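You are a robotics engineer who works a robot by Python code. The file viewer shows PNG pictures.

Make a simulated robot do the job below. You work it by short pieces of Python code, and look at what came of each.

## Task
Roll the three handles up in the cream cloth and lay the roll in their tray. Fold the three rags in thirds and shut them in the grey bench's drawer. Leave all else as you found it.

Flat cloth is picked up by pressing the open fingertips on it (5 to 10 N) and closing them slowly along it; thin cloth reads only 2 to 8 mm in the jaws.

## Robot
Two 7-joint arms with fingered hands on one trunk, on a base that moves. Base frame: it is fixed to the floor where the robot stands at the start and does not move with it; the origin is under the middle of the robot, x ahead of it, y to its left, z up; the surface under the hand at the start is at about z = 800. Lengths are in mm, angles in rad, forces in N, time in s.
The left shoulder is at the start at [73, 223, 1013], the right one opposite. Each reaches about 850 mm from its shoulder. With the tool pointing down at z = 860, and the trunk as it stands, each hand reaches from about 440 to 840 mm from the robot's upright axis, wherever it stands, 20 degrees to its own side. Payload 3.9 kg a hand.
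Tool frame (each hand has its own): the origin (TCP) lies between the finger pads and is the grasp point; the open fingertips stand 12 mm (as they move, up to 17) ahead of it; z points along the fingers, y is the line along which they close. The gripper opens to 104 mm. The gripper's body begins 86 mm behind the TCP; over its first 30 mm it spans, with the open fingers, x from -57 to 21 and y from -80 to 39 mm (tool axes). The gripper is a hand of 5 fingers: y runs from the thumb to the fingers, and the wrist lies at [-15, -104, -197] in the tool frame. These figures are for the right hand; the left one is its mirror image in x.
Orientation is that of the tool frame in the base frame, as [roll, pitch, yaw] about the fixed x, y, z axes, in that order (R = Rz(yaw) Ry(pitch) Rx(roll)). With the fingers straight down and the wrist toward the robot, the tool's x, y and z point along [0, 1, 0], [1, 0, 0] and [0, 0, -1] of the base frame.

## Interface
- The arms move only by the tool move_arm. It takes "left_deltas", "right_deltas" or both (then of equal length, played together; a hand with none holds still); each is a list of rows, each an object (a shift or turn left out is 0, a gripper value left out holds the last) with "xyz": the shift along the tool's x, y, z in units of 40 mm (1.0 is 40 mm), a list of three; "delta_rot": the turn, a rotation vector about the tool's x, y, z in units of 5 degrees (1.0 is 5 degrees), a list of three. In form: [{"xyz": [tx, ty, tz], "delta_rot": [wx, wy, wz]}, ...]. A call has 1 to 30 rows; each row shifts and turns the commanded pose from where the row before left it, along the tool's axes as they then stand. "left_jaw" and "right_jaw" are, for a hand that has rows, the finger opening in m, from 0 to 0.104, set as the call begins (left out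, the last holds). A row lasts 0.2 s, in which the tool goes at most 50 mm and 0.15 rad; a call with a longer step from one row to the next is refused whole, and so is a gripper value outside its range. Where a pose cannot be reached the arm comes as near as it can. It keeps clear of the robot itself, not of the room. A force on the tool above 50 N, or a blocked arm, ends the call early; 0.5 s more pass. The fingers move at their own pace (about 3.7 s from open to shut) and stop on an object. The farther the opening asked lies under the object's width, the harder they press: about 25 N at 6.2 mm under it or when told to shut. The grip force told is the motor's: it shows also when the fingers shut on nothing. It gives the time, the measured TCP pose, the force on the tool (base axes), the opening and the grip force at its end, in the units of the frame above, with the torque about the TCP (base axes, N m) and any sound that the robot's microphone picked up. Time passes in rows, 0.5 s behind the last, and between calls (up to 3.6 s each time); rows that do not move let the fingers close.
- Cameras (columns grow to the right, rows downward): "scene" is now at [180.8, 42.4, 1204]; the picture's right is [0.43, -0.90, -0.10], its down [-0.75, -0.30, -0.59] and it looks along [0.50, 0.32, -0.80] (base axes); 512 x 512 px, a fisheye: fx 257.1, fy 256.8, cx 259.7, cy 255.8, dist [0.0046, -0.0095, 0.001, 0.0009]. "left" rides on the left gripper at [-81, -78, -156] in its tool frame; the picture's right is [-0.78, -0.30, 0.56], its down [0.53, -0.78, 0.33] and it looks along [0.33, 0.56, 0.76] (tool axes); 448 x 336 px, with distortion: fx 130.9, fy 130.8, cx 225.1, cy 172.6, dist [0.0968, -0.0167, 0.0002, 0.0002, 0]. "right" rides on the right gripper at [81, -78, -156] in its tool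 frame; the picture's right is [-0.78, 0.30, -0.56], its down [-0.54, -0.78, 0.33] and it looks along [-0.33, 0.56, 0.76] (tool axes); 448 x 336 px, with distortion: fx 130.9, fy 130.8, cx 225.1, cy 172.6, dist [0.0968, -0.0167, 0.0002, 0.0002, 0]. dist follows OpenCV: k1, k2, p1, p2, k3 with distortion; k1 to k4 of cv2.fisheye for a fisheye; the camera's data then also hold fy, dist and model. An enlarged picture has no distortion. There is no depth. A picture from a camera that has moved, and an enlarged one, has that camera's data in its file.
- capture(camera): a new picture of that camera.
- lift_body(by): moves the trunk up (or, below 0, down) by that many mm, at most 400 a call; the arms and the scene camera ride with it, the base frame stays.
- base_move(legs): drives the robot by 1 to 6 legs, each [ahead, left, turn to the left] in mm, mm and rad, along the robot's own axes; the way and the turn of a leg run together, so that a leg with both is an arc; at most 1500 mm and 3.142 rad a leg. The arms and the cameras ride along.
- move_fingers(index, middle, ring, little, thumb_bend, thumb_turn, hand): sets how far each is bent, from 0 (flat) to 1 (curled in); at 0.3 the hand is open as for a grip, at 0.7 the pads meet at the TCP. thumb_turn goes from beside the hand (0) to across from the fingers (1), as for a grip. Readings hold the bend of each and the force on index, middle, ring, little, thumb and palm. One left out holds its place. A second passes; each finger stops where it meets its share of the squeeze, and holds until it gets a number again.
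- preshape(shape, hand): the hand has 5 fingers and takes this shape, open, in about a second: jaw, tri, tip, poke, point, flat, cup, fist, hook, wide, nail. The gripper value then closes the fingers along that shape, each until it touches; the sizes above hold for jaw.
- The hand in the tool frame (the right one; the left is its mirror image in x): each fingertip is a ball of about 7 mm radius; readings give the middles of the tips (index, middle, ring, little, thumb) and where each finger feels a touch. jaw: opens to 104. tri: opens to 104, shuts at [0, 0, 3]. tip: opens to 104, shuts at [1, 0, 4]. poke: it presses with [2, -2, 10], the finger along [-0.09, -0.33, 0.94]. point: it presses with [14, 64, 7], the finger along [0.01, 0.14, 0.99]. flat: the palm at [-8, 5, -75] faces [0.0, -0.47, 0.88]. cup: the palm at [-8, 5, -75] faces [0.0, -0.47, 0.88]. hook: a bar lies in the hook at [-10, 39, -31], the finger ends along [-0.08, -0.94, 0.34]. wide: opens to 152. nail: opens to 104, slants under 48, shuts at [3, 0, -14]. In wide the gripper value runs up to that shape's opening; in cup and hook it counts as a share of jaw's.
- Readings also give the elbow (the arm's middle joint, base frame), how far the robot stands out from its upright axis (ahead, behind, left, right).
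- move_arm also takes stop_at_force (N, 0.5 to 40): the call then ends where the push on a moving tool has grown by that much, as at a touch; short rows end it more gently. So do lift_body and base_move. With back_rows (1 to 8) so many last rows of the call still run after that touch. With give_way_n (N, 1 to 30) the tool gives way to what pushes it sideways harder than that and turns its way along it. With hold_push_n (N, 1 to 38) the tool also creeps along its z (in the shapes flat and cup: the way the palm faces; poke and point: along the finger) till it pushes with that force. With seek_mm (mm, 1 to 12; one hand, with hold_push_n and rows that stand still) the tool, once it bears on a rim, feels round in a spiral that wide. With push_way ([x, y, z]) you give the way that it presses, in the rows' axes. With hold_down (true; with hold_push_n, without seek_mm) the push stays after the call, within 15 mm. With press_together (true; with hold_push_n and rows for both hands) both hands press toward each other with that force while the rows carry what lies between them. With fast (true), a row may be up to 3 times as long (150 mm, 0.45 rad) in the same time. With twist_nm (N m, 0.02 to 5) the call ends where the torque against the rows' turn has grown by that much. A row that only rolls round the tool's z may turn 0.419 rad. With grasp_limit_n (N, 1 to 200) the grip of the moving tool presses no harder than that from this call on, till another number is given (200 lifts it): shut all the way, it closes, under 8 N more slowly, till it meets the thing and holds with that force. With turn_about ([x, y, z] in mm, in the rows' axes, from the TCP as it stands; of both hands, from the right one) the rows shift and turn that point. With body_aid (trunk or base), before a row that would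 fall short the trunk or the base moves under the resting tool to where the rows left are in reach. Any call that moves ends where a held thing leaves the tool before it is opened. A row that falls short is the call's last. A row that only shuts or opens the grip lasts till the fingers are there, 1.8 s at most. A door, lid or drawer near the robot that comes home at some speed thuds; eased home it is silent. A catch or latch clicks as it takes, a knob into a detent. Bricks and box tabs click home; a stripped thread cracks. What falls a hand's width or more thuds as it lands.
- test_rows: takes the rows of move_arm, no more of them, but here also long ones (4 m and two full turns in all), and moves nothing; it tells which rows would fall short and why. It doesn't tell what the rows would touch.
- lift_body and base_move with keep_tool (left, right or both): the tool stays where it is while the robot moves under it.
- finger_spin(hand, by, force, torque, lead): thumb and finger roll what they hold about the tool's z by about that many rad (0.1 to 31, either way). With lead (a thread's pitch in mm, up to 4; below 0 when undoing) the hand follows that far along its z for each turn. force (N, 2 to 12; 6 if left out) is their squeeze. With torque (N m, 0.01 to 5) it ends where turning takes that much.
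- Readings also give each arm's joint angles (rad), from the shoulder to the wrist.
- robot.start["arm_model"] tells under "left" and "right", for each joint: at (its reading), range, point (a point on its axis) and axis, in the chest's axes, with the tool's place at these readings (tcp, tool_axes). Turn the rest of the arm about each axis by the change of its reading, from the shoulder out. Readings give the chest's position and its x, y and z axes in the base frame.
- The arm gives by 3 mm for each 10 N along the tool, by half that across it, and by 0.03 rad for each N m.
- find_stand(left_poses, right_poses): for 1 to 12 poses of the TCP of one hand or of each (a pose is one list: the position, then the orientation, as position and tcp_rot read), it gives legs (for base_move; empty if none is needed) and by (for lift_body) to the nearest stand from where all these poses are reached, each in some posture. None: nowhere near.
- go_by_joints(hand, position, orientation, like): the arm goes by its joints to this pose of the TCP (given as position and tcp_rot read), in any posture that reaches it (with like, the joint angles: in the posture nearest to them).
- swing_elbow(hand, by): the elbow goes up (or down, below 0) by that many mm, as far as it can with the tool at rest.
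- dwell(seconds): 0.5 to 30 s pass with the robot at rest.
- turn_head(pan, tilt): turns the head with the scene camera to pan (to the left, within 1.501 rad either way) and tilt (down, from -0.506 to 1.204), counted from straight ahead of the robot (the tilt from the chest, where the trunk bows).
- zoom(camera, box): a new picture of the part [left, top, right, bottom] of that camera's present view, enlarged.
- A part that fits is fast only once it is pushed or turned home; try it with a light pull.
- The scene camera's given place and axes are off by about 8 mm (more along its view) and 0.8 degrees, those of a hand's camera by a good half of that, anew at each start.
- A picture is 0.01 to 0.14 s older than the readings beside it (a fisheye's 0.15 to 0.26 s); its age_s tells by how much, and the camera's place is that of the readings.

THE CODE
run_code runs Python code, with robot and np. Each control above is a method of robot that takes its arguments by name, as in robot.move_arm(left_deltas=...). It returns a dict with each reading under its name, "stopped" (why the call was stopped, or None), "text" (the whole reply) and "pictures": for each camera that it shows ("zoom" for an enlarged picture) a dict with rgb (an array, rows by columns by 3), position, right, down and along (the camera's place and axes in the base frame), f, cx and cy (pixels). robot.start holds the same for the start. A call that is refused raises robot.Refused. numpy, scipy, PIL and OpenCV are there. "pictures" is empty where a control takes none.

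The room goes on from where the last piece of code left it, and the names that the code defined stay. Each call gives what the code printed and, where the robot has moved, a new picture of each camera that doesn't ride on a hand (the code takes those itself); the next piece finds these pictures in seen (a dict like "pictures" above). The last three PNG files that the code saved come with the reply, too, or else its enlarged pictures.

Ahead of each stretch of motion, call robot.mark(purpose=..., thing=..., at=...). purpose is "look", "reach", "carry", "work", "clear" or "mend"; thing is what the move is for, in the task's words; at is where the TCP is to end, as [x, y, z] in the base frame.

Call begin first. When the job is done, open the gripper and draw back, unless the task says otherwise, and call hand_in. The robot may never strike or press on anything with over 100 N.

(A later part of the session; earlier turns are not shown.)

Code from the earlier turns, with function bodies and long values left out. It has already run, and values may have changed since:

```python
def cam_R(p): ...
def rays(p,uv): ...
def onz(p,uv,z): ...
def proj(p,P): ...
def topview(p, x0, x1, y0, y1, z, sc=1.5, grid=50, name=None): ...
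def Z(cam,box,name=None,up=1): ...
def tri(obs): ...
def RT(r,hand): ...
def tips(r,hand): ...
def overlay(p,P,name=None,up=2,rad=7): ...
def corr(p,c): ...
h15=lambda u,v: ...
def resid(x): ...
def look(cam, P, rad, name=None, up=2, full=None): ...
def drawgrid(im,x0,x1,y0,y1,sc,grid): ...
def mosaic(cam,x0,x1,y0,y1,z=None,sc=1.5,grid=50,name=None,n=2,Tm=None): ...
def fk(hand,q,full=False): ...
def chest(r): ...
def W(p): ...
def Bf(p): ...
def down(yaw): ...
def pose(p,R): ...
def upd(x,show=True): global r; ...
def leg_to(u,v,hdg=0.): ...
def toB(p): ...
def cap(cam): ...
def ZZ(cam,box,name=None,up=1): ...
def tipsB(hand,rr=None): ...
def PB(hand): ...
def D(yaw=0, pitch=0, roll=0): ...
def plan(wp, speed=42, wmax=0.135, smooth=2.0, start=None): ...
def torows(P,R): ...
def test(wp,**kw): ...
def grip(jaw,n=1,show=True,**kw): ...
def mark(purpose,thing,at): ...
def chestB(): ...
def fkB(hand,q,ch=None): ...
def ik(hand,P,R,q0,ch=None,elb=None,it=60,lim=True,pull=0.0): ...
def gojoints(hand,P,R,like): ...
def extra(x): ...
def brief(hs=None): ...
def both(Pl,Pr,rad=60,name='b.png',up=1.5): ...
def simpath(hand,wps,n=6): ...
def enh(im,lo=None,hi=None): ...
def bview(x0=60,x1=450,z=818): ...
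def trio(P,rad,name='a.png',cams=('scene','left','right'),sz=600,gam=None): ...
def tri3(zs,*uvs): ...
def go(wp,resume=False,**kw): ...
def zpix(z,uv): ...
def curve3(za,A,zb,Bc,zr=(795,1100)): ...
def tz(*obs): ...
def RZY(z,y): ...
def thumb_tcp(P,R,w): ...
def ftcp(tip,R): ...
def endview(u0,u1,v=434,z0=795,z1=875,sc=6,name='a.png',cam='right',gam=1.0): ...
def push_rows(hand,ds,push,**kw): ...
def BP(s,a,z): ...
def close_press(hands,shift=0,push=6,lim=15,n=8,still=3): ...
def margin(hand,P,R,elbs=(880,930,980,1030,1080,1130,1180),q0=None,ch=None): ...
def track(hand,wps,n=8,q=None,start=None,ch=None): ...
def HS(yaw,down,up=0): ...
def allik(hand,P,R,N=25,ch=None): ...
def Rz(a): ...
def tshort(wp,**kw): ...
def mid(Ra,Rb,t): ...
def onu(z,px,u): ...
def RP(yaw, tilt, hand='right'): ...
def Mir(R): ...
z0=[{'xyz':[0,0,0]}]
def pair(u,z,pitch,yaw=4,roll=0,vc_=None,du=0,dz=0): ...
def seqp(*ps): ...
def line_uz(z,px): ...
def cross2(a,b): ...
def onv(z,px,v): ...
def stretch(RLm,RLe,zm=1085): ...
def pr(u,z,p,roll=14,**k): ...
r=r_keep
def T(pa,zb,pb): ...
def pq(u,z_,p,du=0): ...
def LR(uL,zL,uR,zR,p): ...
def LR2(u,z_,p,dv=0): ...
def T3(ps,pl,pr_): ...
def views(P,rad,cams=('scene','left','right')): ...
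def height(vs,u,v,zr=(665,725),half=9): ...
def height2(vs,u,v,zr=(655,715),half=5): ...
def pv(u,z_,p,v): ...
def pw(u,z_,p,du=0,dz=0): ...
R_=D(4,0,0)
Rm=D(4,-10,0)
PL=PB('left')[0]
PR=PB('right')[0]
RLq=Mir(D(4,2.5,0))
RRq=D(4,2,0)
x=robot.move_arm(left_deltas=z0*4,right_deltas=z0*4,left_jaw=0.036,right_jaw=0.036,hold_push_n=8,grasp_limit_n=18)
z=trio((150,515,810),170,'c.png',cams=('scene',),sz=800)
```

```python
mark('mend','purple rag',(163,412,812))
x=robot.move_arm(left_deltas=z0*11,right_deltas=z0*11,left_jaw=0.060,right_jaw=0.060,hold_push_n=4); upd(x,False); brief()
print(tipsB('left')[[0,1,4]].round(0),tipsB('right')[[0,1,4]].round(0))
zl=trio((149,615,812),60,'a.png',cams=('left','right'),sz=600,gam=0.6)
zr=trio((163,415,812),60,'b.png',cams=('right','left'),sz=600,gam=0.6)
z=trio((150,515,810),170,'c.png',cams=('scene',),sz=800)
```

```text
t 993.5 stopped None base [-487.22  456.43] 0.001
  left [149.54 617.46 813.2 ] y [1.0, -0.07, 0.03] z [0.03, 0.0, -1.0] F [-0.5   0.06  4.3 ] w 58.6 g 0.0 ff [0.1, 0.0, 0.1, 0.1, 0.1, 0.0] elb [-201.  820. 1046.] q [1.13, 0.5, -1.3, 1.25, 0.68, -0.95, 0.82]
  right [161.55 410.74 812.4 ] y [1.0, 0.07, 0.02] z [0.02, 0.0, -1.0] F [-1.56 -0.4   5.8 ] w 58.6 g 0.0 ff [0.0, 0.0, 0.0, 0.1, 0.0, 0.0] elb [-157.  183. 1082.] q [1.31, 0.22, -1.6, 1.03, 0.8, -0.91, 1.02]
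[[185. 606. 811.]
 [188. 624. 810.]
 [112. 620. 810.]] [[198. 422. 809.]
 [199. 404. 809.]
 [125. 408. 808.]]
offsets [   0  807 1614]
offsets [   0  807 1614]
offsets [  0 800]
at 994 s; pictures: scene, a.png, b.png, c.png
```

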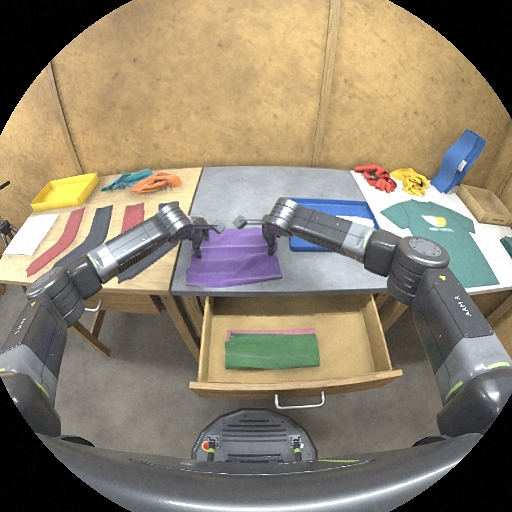

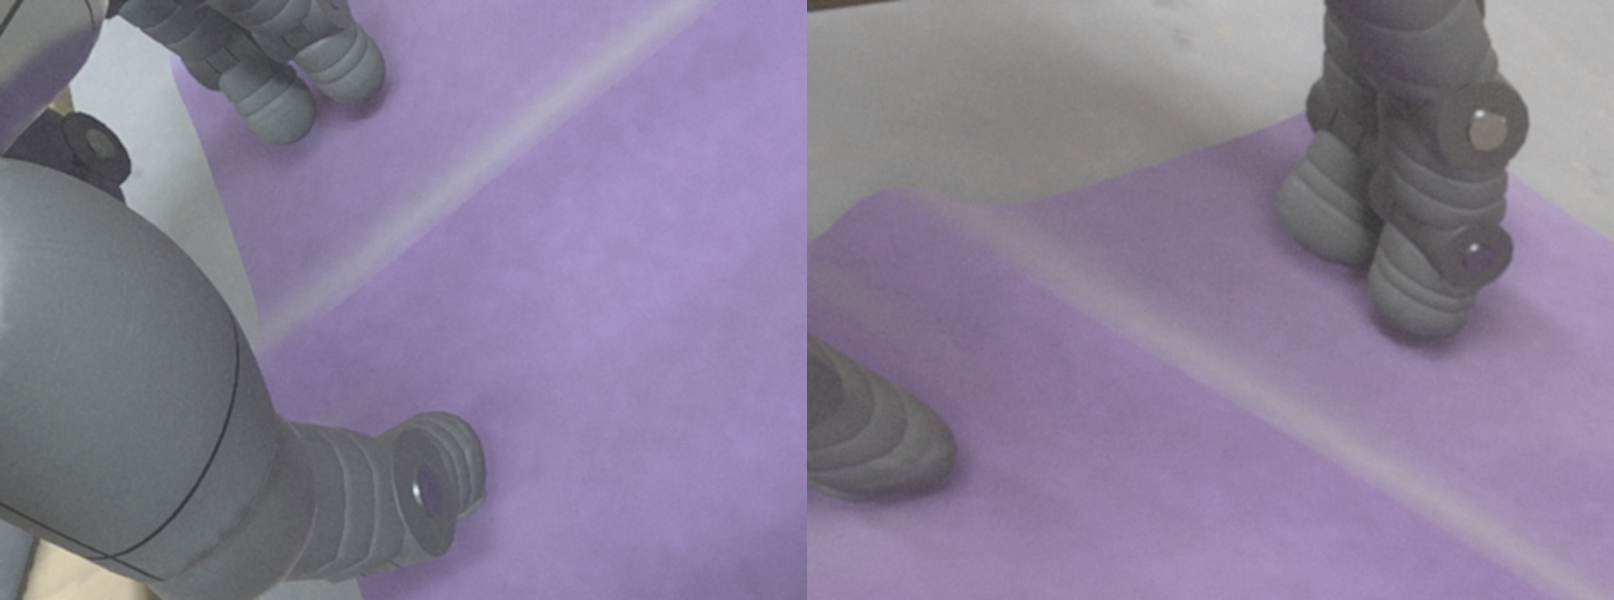

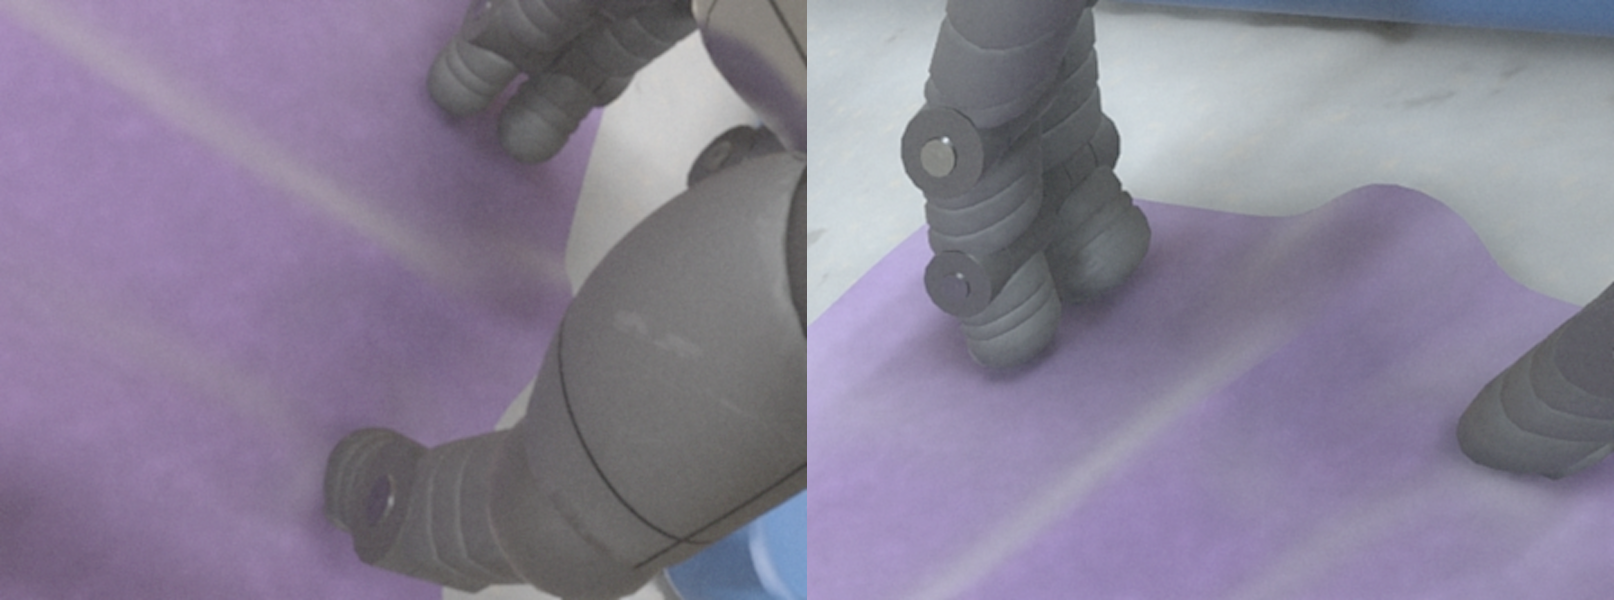

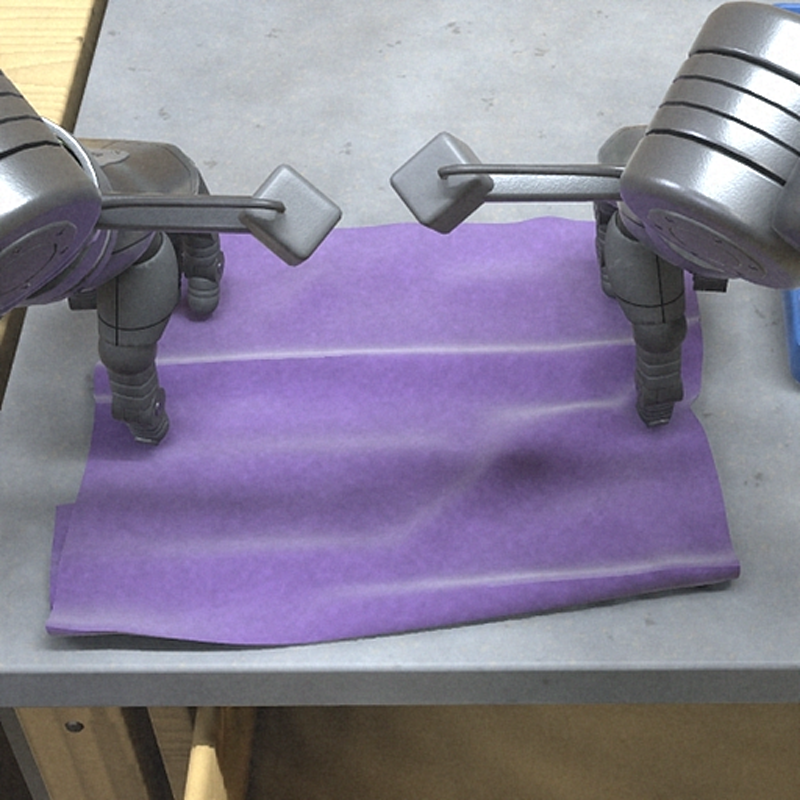

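```python
for px,zz_ in (((235,233),802),((400,224),802),((590,218),802),((170,363),810),((400,353),810),((620,347),810),((170,357),804),((620,338),804),((95,368),810)): print(px,onz(z[0],zpix(z[0],px),zz_).round(1))
print('L edge profile',[onv(zl[1],p,647).round(0).tolist() for p in ((812,240),(850,205),(890,190),(940,198),(1000,207),(1060,195),(1200,152))])
print('R edge profile',[onv(zr[1],p,385).round(0).tolist() for p in ((1140,199),(1220,210),(1290,217),(1340,200),(1390,184),(1450,212),(1500,270),(1590,303))])
print('far L corner',onz(zl[1],zpix(zl[1],(1510,178)),802))
```

```text
(235, 233) [[239.  599.4 802. ]]
(400, 224) [[245.4 522.9 802. ]]
(590, 218) [[249.9 433.6 802. ]]
(170, 363) [[148.3 615.8 810. ]]
(400, 353) [[154.3 517.5 810. ]]
(620, 347) [[158.  422.1 810. ]]
(170, 357) [[157.5 618.  804. ]]
(620, 338) [[169.2 421.6 804. ]]
(95, 368) [[145.3 647.3 810. ]]
L edge profile [[[135.0, 647.0, 807.0]], [[141.0, 647.0, 810.0]], [[146.0, 647.0, 811.0]], [[151.0, 647.0, 808.0]], [[157.0, 647.0, 804.0]], [[166.0, 647.0, 803.0]], [[189.0, 647.0, 804.0]]]
R edge profile [[[215.0, 385.0, 798.0]], [[198.0, 385.0, 799.0]], [[185.0, 385.0, 801.0]], [[178.0, 385.0, 805.0]], [[172.0, 385.0, 809.0]], [[162.0, 385.0, 807.0]], [[153.0, 385.0, 800.0]], [[140.0, 385.0, 798.0]]]
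far L corner [[235.58 627.01 802.  ]]
at 994 s; pictures: none, as the robot has not moved
```

```python
RLq=Mir(D(4,2,0)); RRq=D(4,1.5,0)
mark('mend','purple rag',(148,412,812))
x=go({'left':[((148,618,826),RLq)],'right':[((161,412,826),RRq)]},speed=14,resume=True,show=False)
x=go({'left':[((134.5,618,825),RLq)],'right':[((148,412,825),RRq)]},jaw=26,speed=3,still=2,resume=True,show=False)
x=go({'left':[((134.5,618,814),RLq)],'right':[((148,412,814),RRq)]},speed=7,resume=True,show=False)
x=robot.move_arm(left_deltas=z0*4,right_deltas=z0*4,hold_push_n=5); upd(x,False); brief()
print(tipsB('left')[[0,1,4]].round(1),tipsB('right')[[0,1,4]].round(1))
zl=trio((135,615,812),45,'a.png',cams=('left','right'),sz=600,gam=0.6)
zr=trio((148,415,812),45,'b.png',cams=('right','left'),sz=600,gam=0.6)
```

```text
t 1000.3 stopped None base [-487.22  456.43] 0.001
  left [134.4 618.1 812.7] y [1.0, -0.06, 0.03] z [0.03, 0.0, -1.0] F [-0.2   0.83  6.1 ] w 26.2 g 0.1 ff [0.0, 0.0, 0.1, 0.1, 0.1, 0.0] elb [-209.  830. 1042.] q [1.1, 0.53, -1.28, 1.32, 0.65, -0.98, 0.86]
  right [147.7  412.02 812.5 ] y [1.0, 0.07, 0.02] z [0.02, -0.0, -1.0] F [-0.56 -0.43  4.9 ] w 27.2 g 0.1 ff [0.0, 0.0, 0.0, 0.1, 0.1, 0.0] elb [-160.  173. 1079.] q [1.29, 0.25, -1.59, 1.12, 0.74, -0.95, 1.08]
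[[154.2 607.9 809.3]
 [155.3 626.7 809.7]
 [113.6 619.6 809.2]] [[166.8 421.9 808.9]
 [167.9 403.9 809.6]
 [127.2 410.2 809.2]]
offsets [   0  807 1614]
offsets [   0  807 1614]
at 1000 s; pictures: scene, a.png, b.png
```

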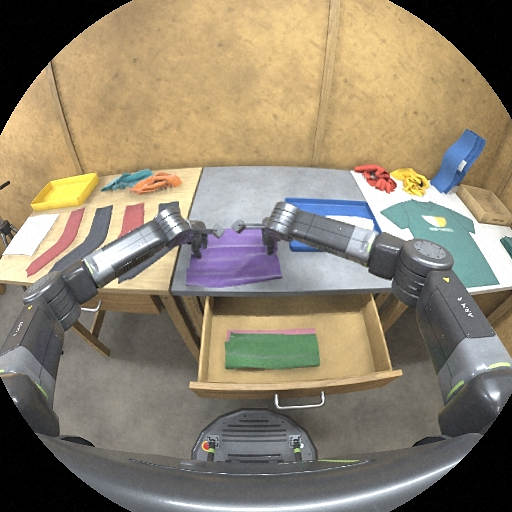

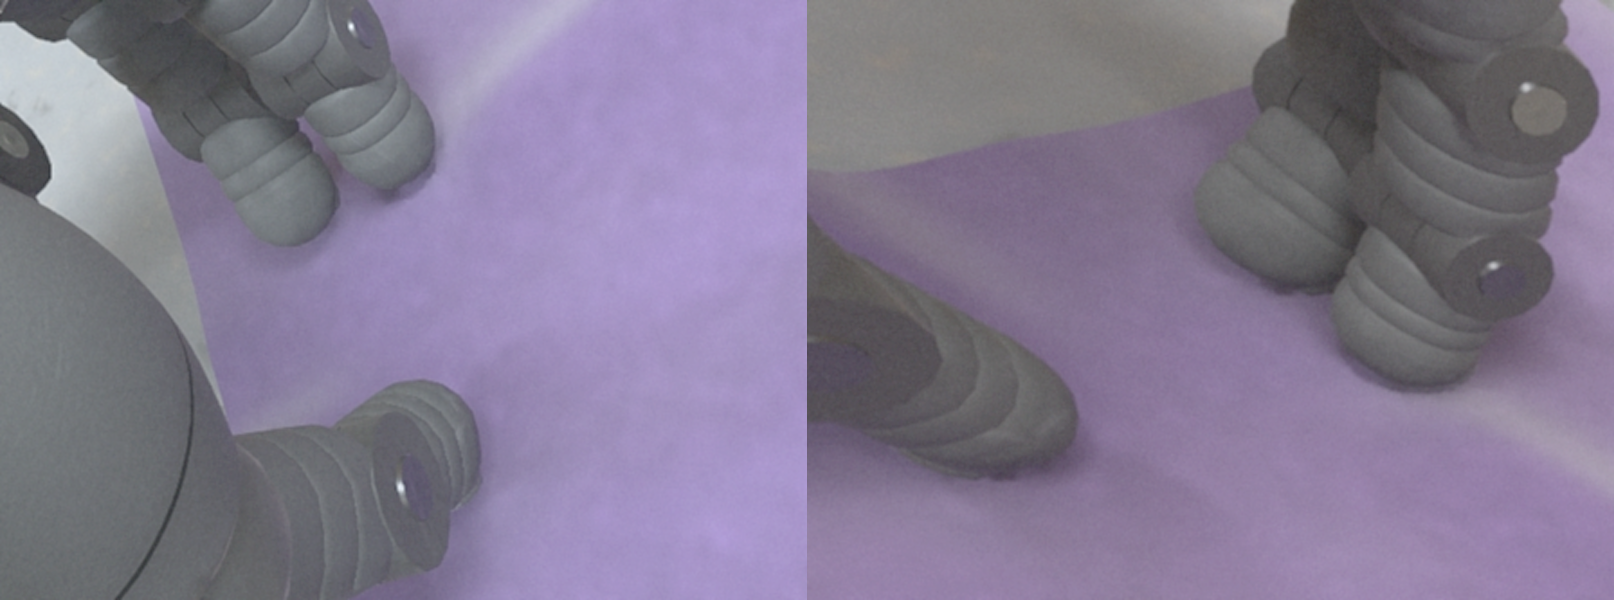

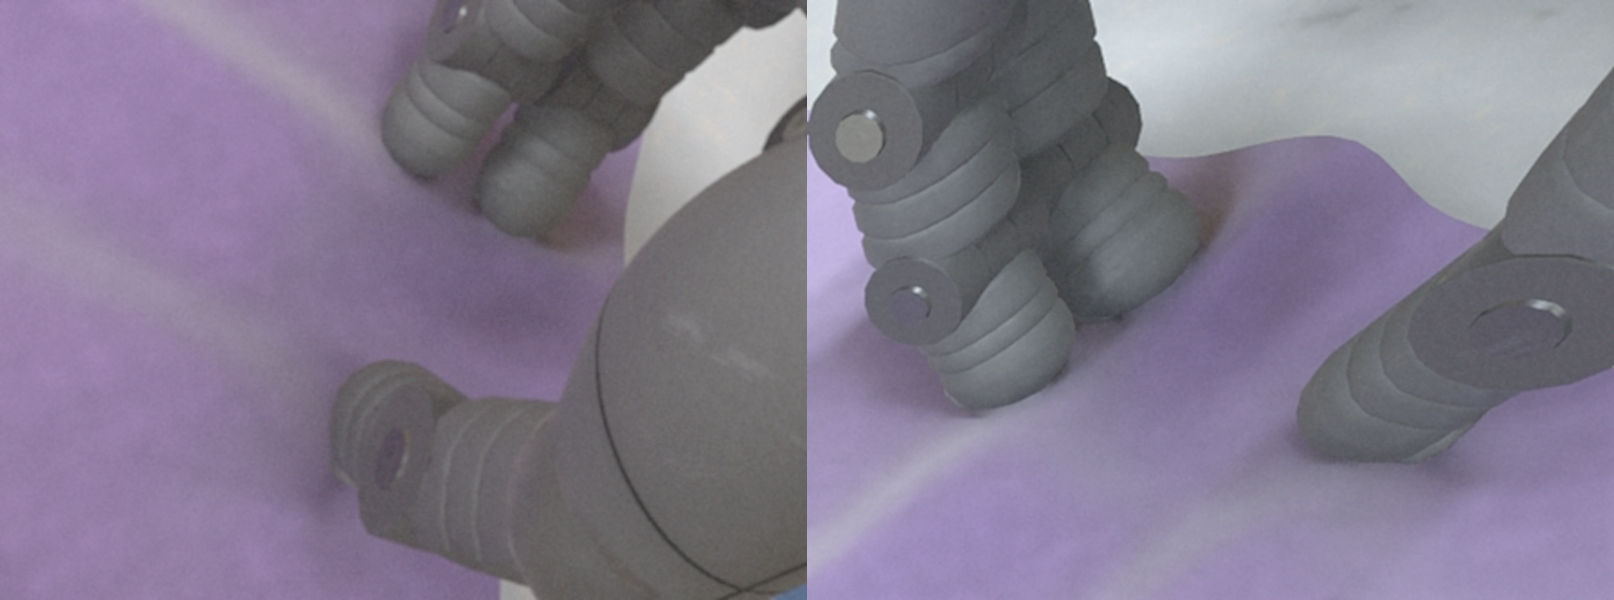

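```python
mark('reach','purple rag',(148,412,812))
close_press(['left','right'],push=5,lim=6,n=8,still=2)
zl=trio((135,615,812),45,'a.png',cams=('left','right'),sz=600,gam=0.6)
zr=trio((148,415,812),45,'b.png',cams=('right','left'),sz=600,gam=0.6)
z=trio((150,515,810),170,'c.png',cams=('scene',),sz=800)
```

```text
t 1003.9 stopped None base [-487.22  456.43] 0.001
  left [134.53 618.29 812.8 ] y [1.0, -0.07, 0.04] z [0.04, 0.0, -1.0] F [-0.83  0.61  5.7 ] w 0.0 g 5.8 ff [0.0, 0.0, 0.0, 0.1, 0.0, 0.0] elb [-209.  831. 1042.] q [1.1, 0.53, -1.28, 1.33, 0.65, -0.98, 0.86]
  right [148.18 412.56 810.8 ] y [1.0, 0.07, 0.03] z [0.03, -0.0, -1.0] F [1.02 0.07 4.  ] w 8.6 g 5.6 ff [0.0, 0.0, 0.0, 0.1, 0.0, 0.0] elb [-160.  173. 1077.] q [1.29, 0.25, -1.59, 1.12, 0.73, -0.95, 1.09]
left [[134.6, 609.9, 809.0], [136.4, 627.2, 808.9], [130.1, 618.6, 810.1]]
right [[154.9, 421.2, 807.9], [156.0, 404.1, 809.3], [140.9, 412.5, 810.0]]
offsets [   0  807 1614]
offsets [   0  807 1614]
offsets [  0 800]
at 1004 s; pictures: scene, a.png, b.png, c.png
```

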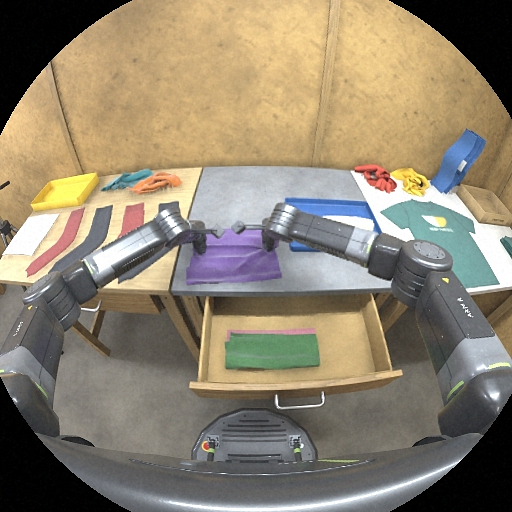

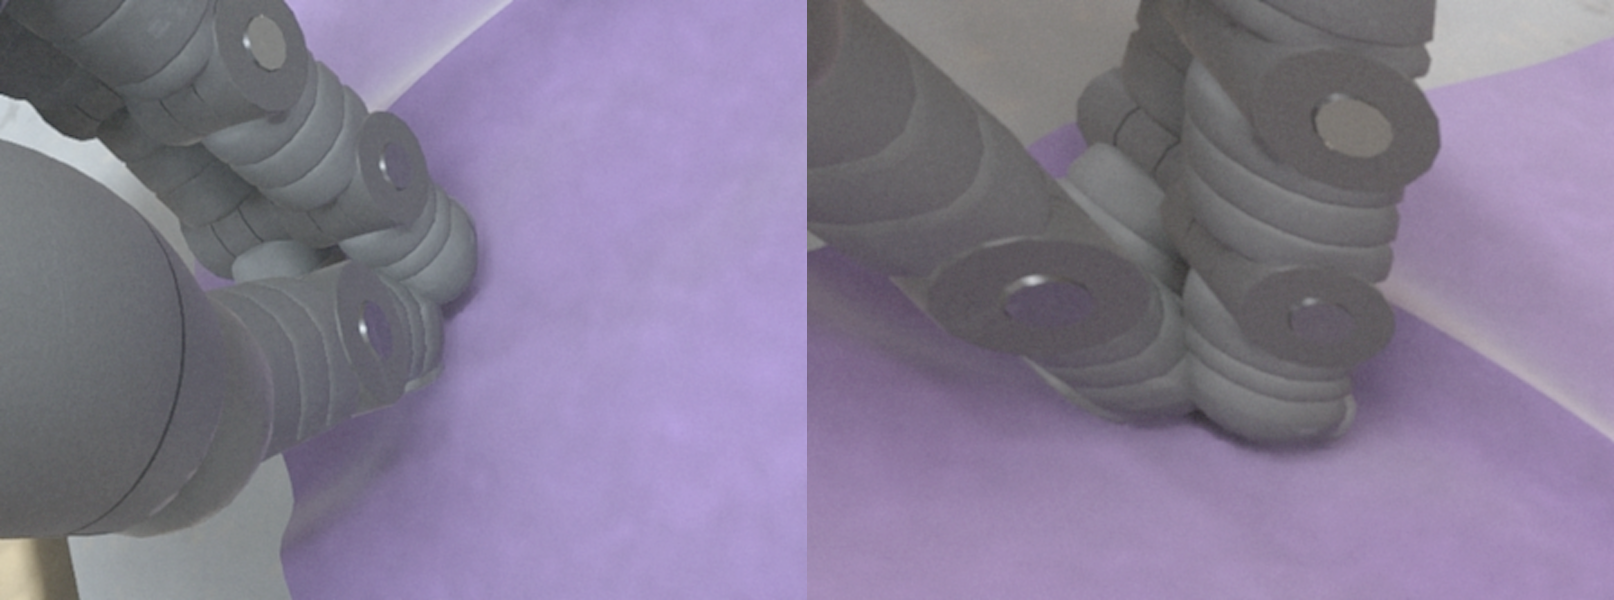

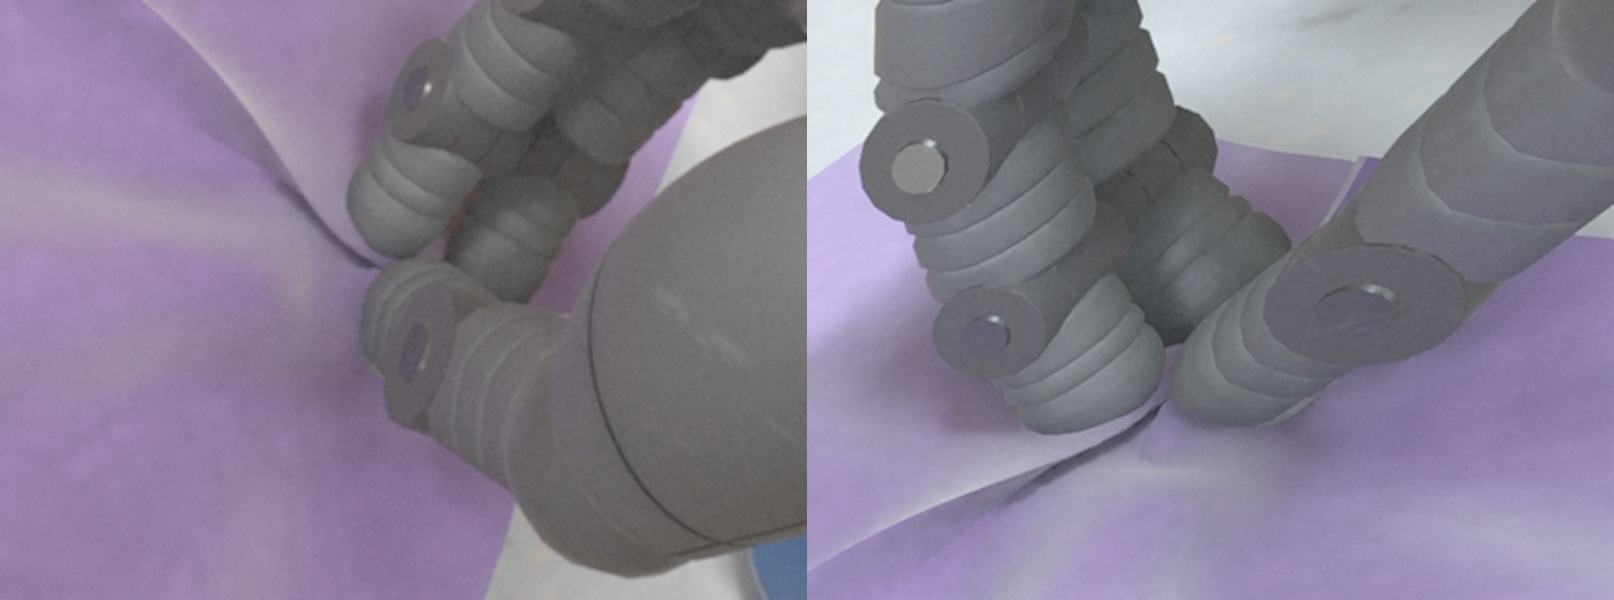

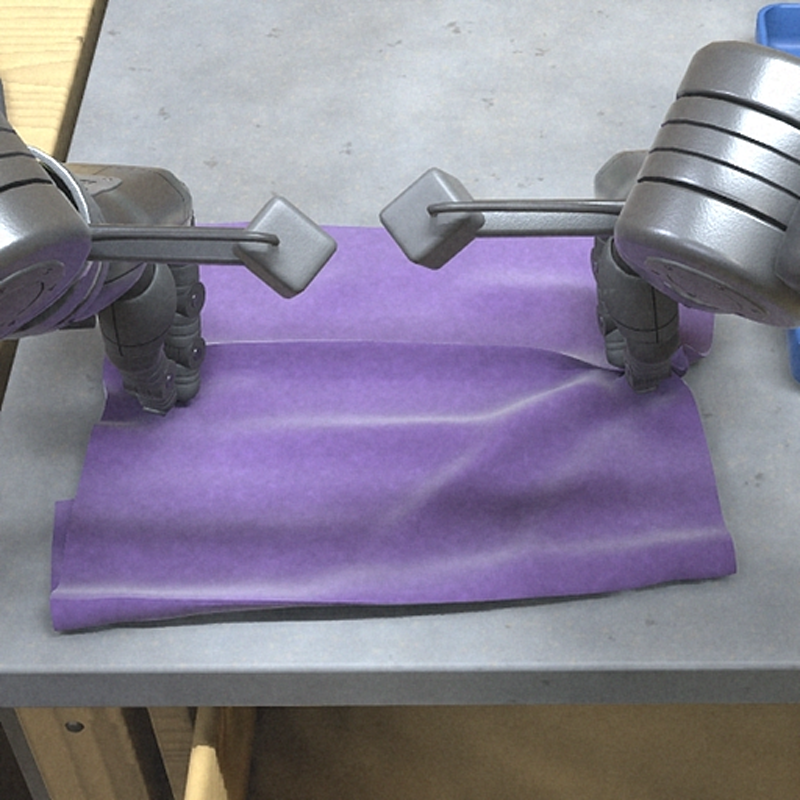

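```python
mark('mend','purple rag',(148,412,834))
x=go({'left':[((134.5,618,826),RLq)],'right':[((148,412,825),RRq)]},speed=10,resume=True)
zr=trio((148,415,815),50,'b.png',cams=('right','left'),sz=560,gam=0.6)
x=go({'left':[((139,618,836),Mir(R_))],'right':[((148,412,835),R_)]},jaw=44,speed=3,still=4,resume=True)
zl=trio((150,622,810),65,'a.png',cams=('left','right'),sz=600,gam=0.6)
zr=trio((155,408,810),65,'b.png',cams=('right','left'),sz=600,gam=0.6)
z=trio((150,515,810),170,'c.png',cams=('scene',),sz=800)
```

```text
t 1005.2 stopped None base [-487.22  456.43] 0.001
  left [134.6  618.07 823.7 ] y [1.0, -0.07, 0.03] z [0.03, -0.01, -1.0] F [0.26 0.47 0.1 ] w 0.0 g 2.9 ff [0.1, 0.1, 0.1, 0.1, 0.0, 0.1] elb [-209.  836. 1046.] q [1.11, 0.55, -1.27, 1.35, 0.67, -1.0, 0.84]
  right [148.33 411.43 821.5 ] y [1.0, 0.07, 0.02] z [0.02, -0.0, -1.0] F [ 0.36 -0.35 -0.4 ] w 8.3 g 6.4 ff [0.0, 0.0, 0.0, 0.0, 0.0, 0.0] elb [-160.  169. 1083.] q [1.31, 0.26, -1.58, 1.14, 0.74, -0.98, 1.08]
offsets [   0  753 1506]
t 1008.4 stopped None base [-487.22  456.43] 0.001
  left [138.76 617.54 835.2 ] y [1.0, -0.07, 0.01] z [0.01, -0.0, -1.0] F [0.12 0.19 0.2 ] w 42.6 g 0.1 ff [0.1, 0.1, 0.0, 0.0, 0.0, 0.0] elb [-203.  831. 1053.] q [1.14, 0.53, -1.26, 1.33, 0.72, -1.03, 0.8]
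  right [147.88 411.79 834.5 ] y [1.0, 0.07, 0.0] z [0.0, -0.0, -1.0] F [ 0.15 -0.42 -0.5 ] w 43.8 g 0.0 ff [0.1, 0.0, 0.0, 0.0, 0.0, 0.0] elb [-158.  169. 1089.] q [1.33, 0.27, -1.57, 1.15, 0.79, -1.0, 1.04]
   + left_mean force [0.19, 0.28, 0.26]
   + right_mean force [0.18, -0.44, -0.59]
offsets [   0  807 1614]
offsets [   0  807 1614]
offsets [  0 800]
at 1008 s; pictures: scene, a.png, b.png, c.png
```

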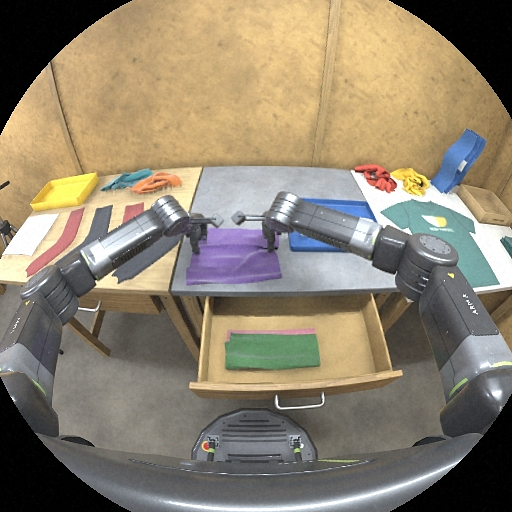

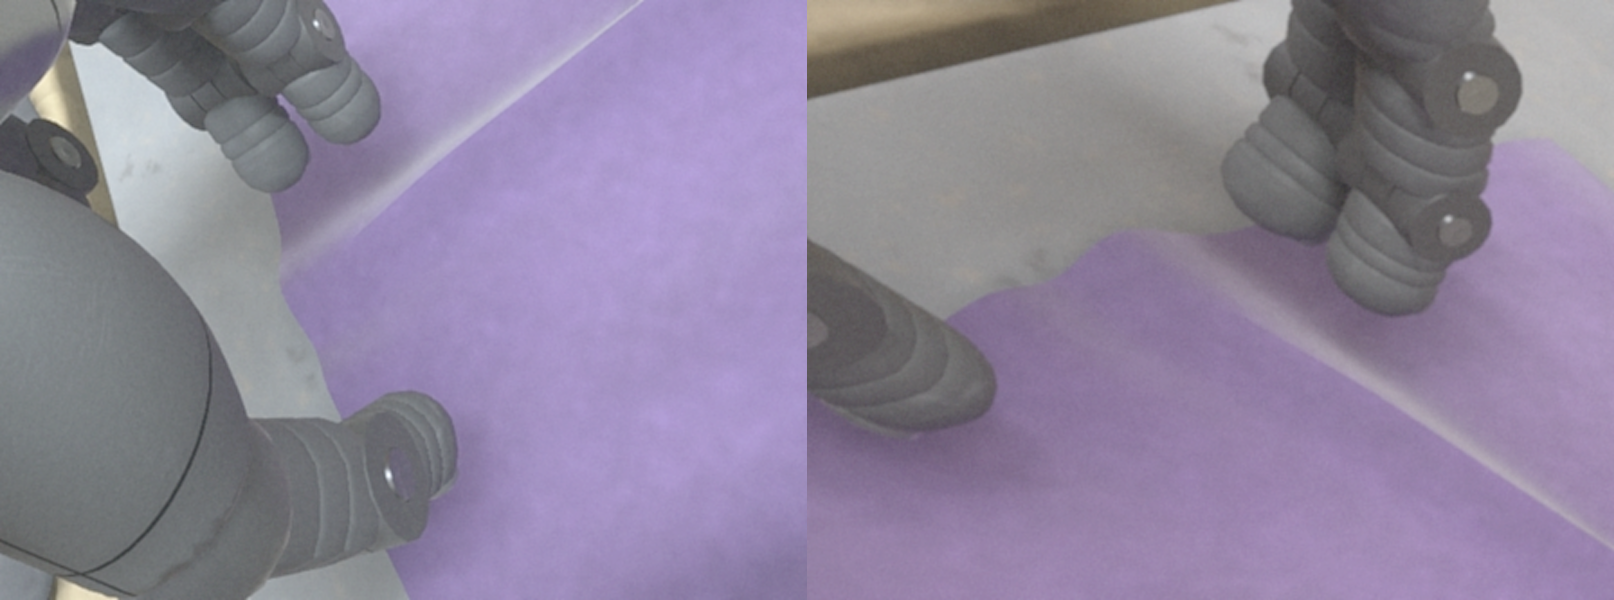

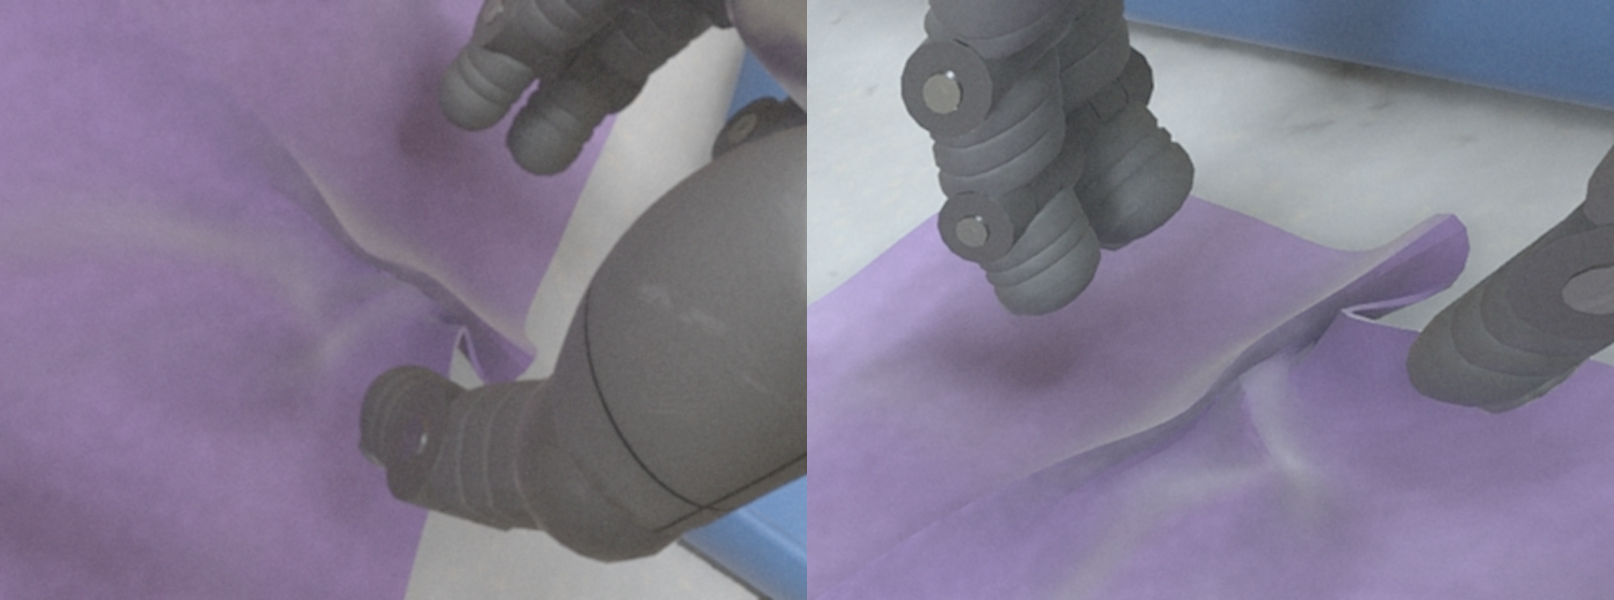

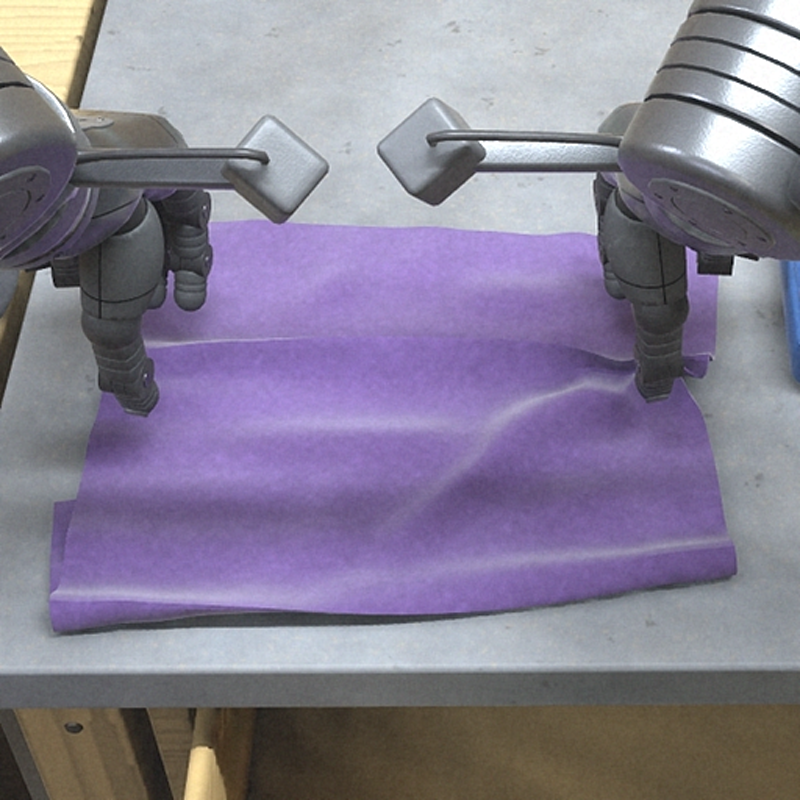

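```python
for px,zz_ in (((215,220),802),((400,226),802),((590,233),802),((170,346),810),((400,338),812),((560,348),810),((718,300),802)): print(px,onz(z[0],zpix(z[0],px),zz_).round(1))
print('R fold tip',tz((zr[0],(535,355)),(zr[1],(1452,214))),tz((z[0],(712,357)),(zr[1],(1452,214))))
print('R fold lower',tz((zr[0],(487,378)),(zr[1],(1455,278))))
print('R valley',tz((zr[0],(463,327)),(zr[1],(1345,313))))
print('R far foot',tz((zr[0],(522,322)),(zr[1],(1360,251))))
print('R crest',curve3(z[0],[(600,358),(625,361),(690,357)],zr[1],[(1030,472),(1120,437),(1190,405),(1245,358),(1320,305),(1400,250),(1452,214)],zr=(795,840)).round(1))
print('L edge profile',[onv(zl[1],p,645).round(0).tolist() for p in ((948,317),(990,294),(1040,284),(1080,258),(1130,230),(1200,234),(1255,227))])
print('far L corner',tz((zl[1],(1550,140)),(z[0],(128,213))), onz(zl[1],zpix(zl[1],(1550,140)),802))
zr2=trio((150,398,812),32,'b.png',cams=('right','left'),sz=600,gam=0.6)
```

```text
(215, 220) [[247.8 609.5 802. ]]
(400, 226) [[243.9 522.7 802. ]]
(590, 233) [[239.4 433.8 802. ]]
(170, 346) [[158.5 616.9 810. ]]
(400, 338) [[161.5 517.6 812. ]]
(560, 348) [[157.5 448.3 810. ]]
(718, 300) [[195.2 376.7 802. ]]
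R fold tip (array([148.52, 380.77, 813.04]), array([0.47, 0.47])) (array([146.67, 383.34, 815.76]), array([0.11, 0.11]))
R fold lower (array([140.65, 386.78, 809.5 ]), array([0.61, 0.61]))
R valley (array([149.35, 392.55, 803.87]), array([0.44, 0.44]))
R far foot (array([160.09, 378.04, 799.14]), array([0.24, 0.24]))
R crest [[150.7 431.1 811.    0.3]
 [147.  420.5 813.    0.2]
 [146.6 392.7 816.    0.3]]
L edge profile [[[130.0, 645.0, 804.0]], [[137.0, 645.0, 806.0]], [[144.0, 645.0, 804.0]], [[151.0, 645.0, 806.0]], [[160.0, 645.0, 808.0]], [[171.0, 645.0, 802.0]], [[181.0, 645.0, 799.0]]]
far L corner (array([275.33, 657.9 , 777.85]), array([2.68, 2.68])) [[248.24 637.45 802.  ]]
offsets [   0  807 1614]
at 1008 s; pictures: b.png
```

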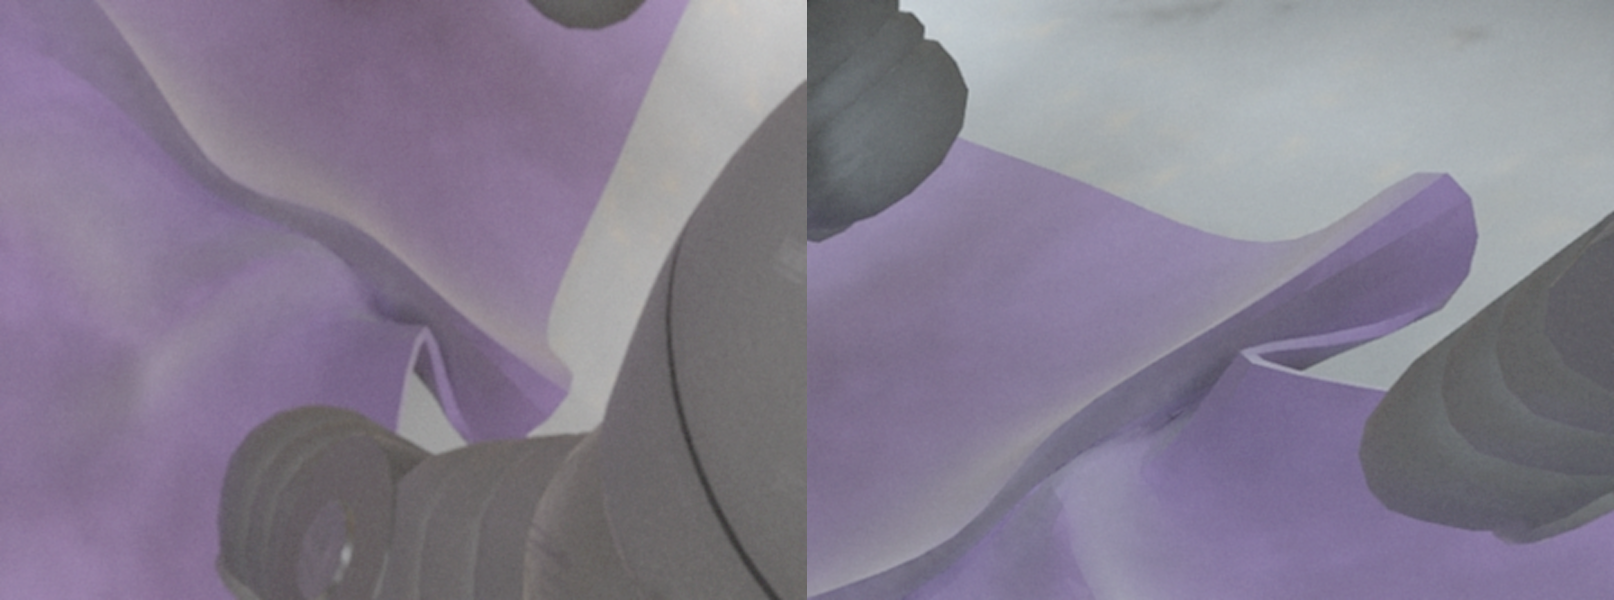

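```python
mark('reach','purple rag',(150,398,814))
x=go({'right':[((150,399,830),R_),((150,398,814),R_)]},jaw=30,speed=[6,7],show=False,resume=True)
print(tipsB('right')[[0,1,4]].round(1),r['right_contact_force'])
x=grip({'right':0},n=6,grasp_limit_n=16)
print(tipsB('right')[[0,1,4]].round(1))
zr=trio((150,400,815),42,'b.png',cams=('right','left'),sz=600,gam=0.6)
```

```text
[[171.  408.9 809.9]
 [171.9 390.2 810.2]
 [127.  396.4 811.4]] [0.2, 0.1, -0.5]
t 1013.3 stopped None base [-487.22  456.43] 0.001
  left [138.65 617.45 835.2 ] y [1.0, -0.07, 0.01] z [0.01, -0.0, -1.0] F [0.32 0.16 0.4 ] w 42.6 g 0.0 ff [0.0, 0.0, 0.0, 0.0, 0.0, 0.1] elb [-203.  831. 1053.] q [1.14, 0.53, -1.26, 1.33, 0.72, -1.03, 0.8]
  right [149.82 397.93 814.7 ] y [1.0, 0.07, 0.0] z [0.0, 0.01, -1.0] F [-0.03 -0.2   0.4 ] w 0.0 g 16.2 ff [0.0, 0.0, 0.0, 0.0, 0.0, 0.1] elb [-163.  162. 1079.] q [1.29, 0.29, -1.56, 1.13, 0.78, -0.95, 1.03]
   + left_mean force [0.22, 0.23, 0.34]
   + right_mean force [0.11, 0.03, 0.05]
[[152.5 407.8 810.8]
 [150.8 388.  811.1]
 [142.2 398.6 810.7]]
offsets [   0  807 1614]
at 1013 s; pictures: scene, b.png
```

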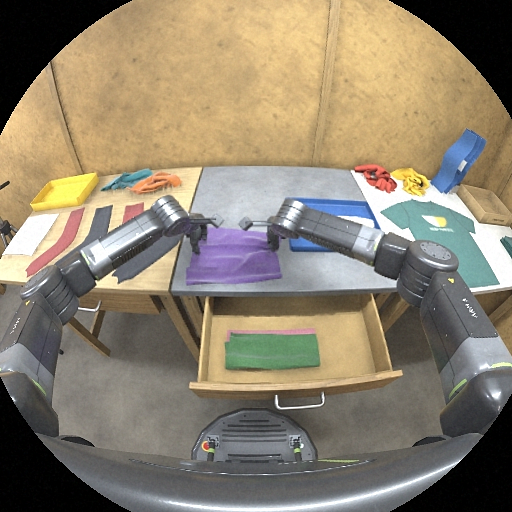

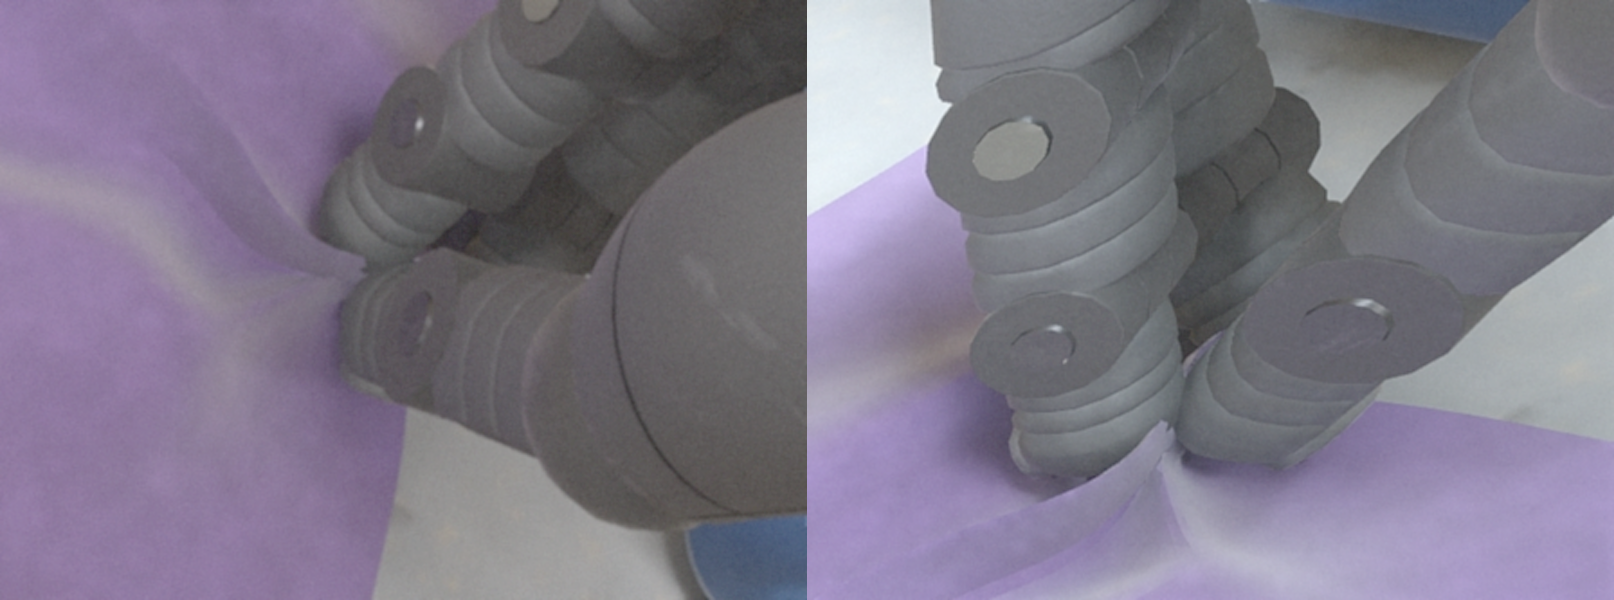

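```python
mark('mend','purple rag',(149,403,875))
x=go({'right':[((149,399,835),R_),((148,403,875),R_)]},speed=[8,12])
zl=trio((150,610,815),75,'a.png',cams=('left','right'),sz=600,gam=0.6)
zr=trio((150,408,855),70,'b.png',cams=('right','left'),sz=600,gam=0.6)
z=trio((150,515,820),170,'c.png',cams=('scene',),sz=800)
```

```text
t 1015.3 stopped None base [-487.22  456.43] 0.001
  left [138.78 617.64 835.1 ] y [1.0, -0.07, 0.01] z [0.01, -0.0, -1.0] F [0.32 0.16 0.3 ] w 42.6 g 0.0 ff [0.0, 0.0, 0.1, 0.0, 0.0, 0.0] elb [-203.  831. 1053.] q [1.14, 0.53, -1.26, 1.33, 0.72, -1.04, 0.8]
  right [148.38 403.16 874.5 ] y [1.0, 0.07, -0.01] z [-0.01, -0.0, -1.0] F [ 0.1  -0.01 -0.5 ] w 0.0 g 16.4 ff [0.1, 0.0, 0.0, 0.0, 0.0, 0.0] elb [-155.  156. 1110.] q [1.39, 0.3, -1.54, 1.21, 0.86, -1.07, 1.0]
offsets [   0  807 1614]
offsets [   0  807 1614]
offsets [  0 800]
at 1015 s; pictures: scene, a.png, b.png, c.png
```

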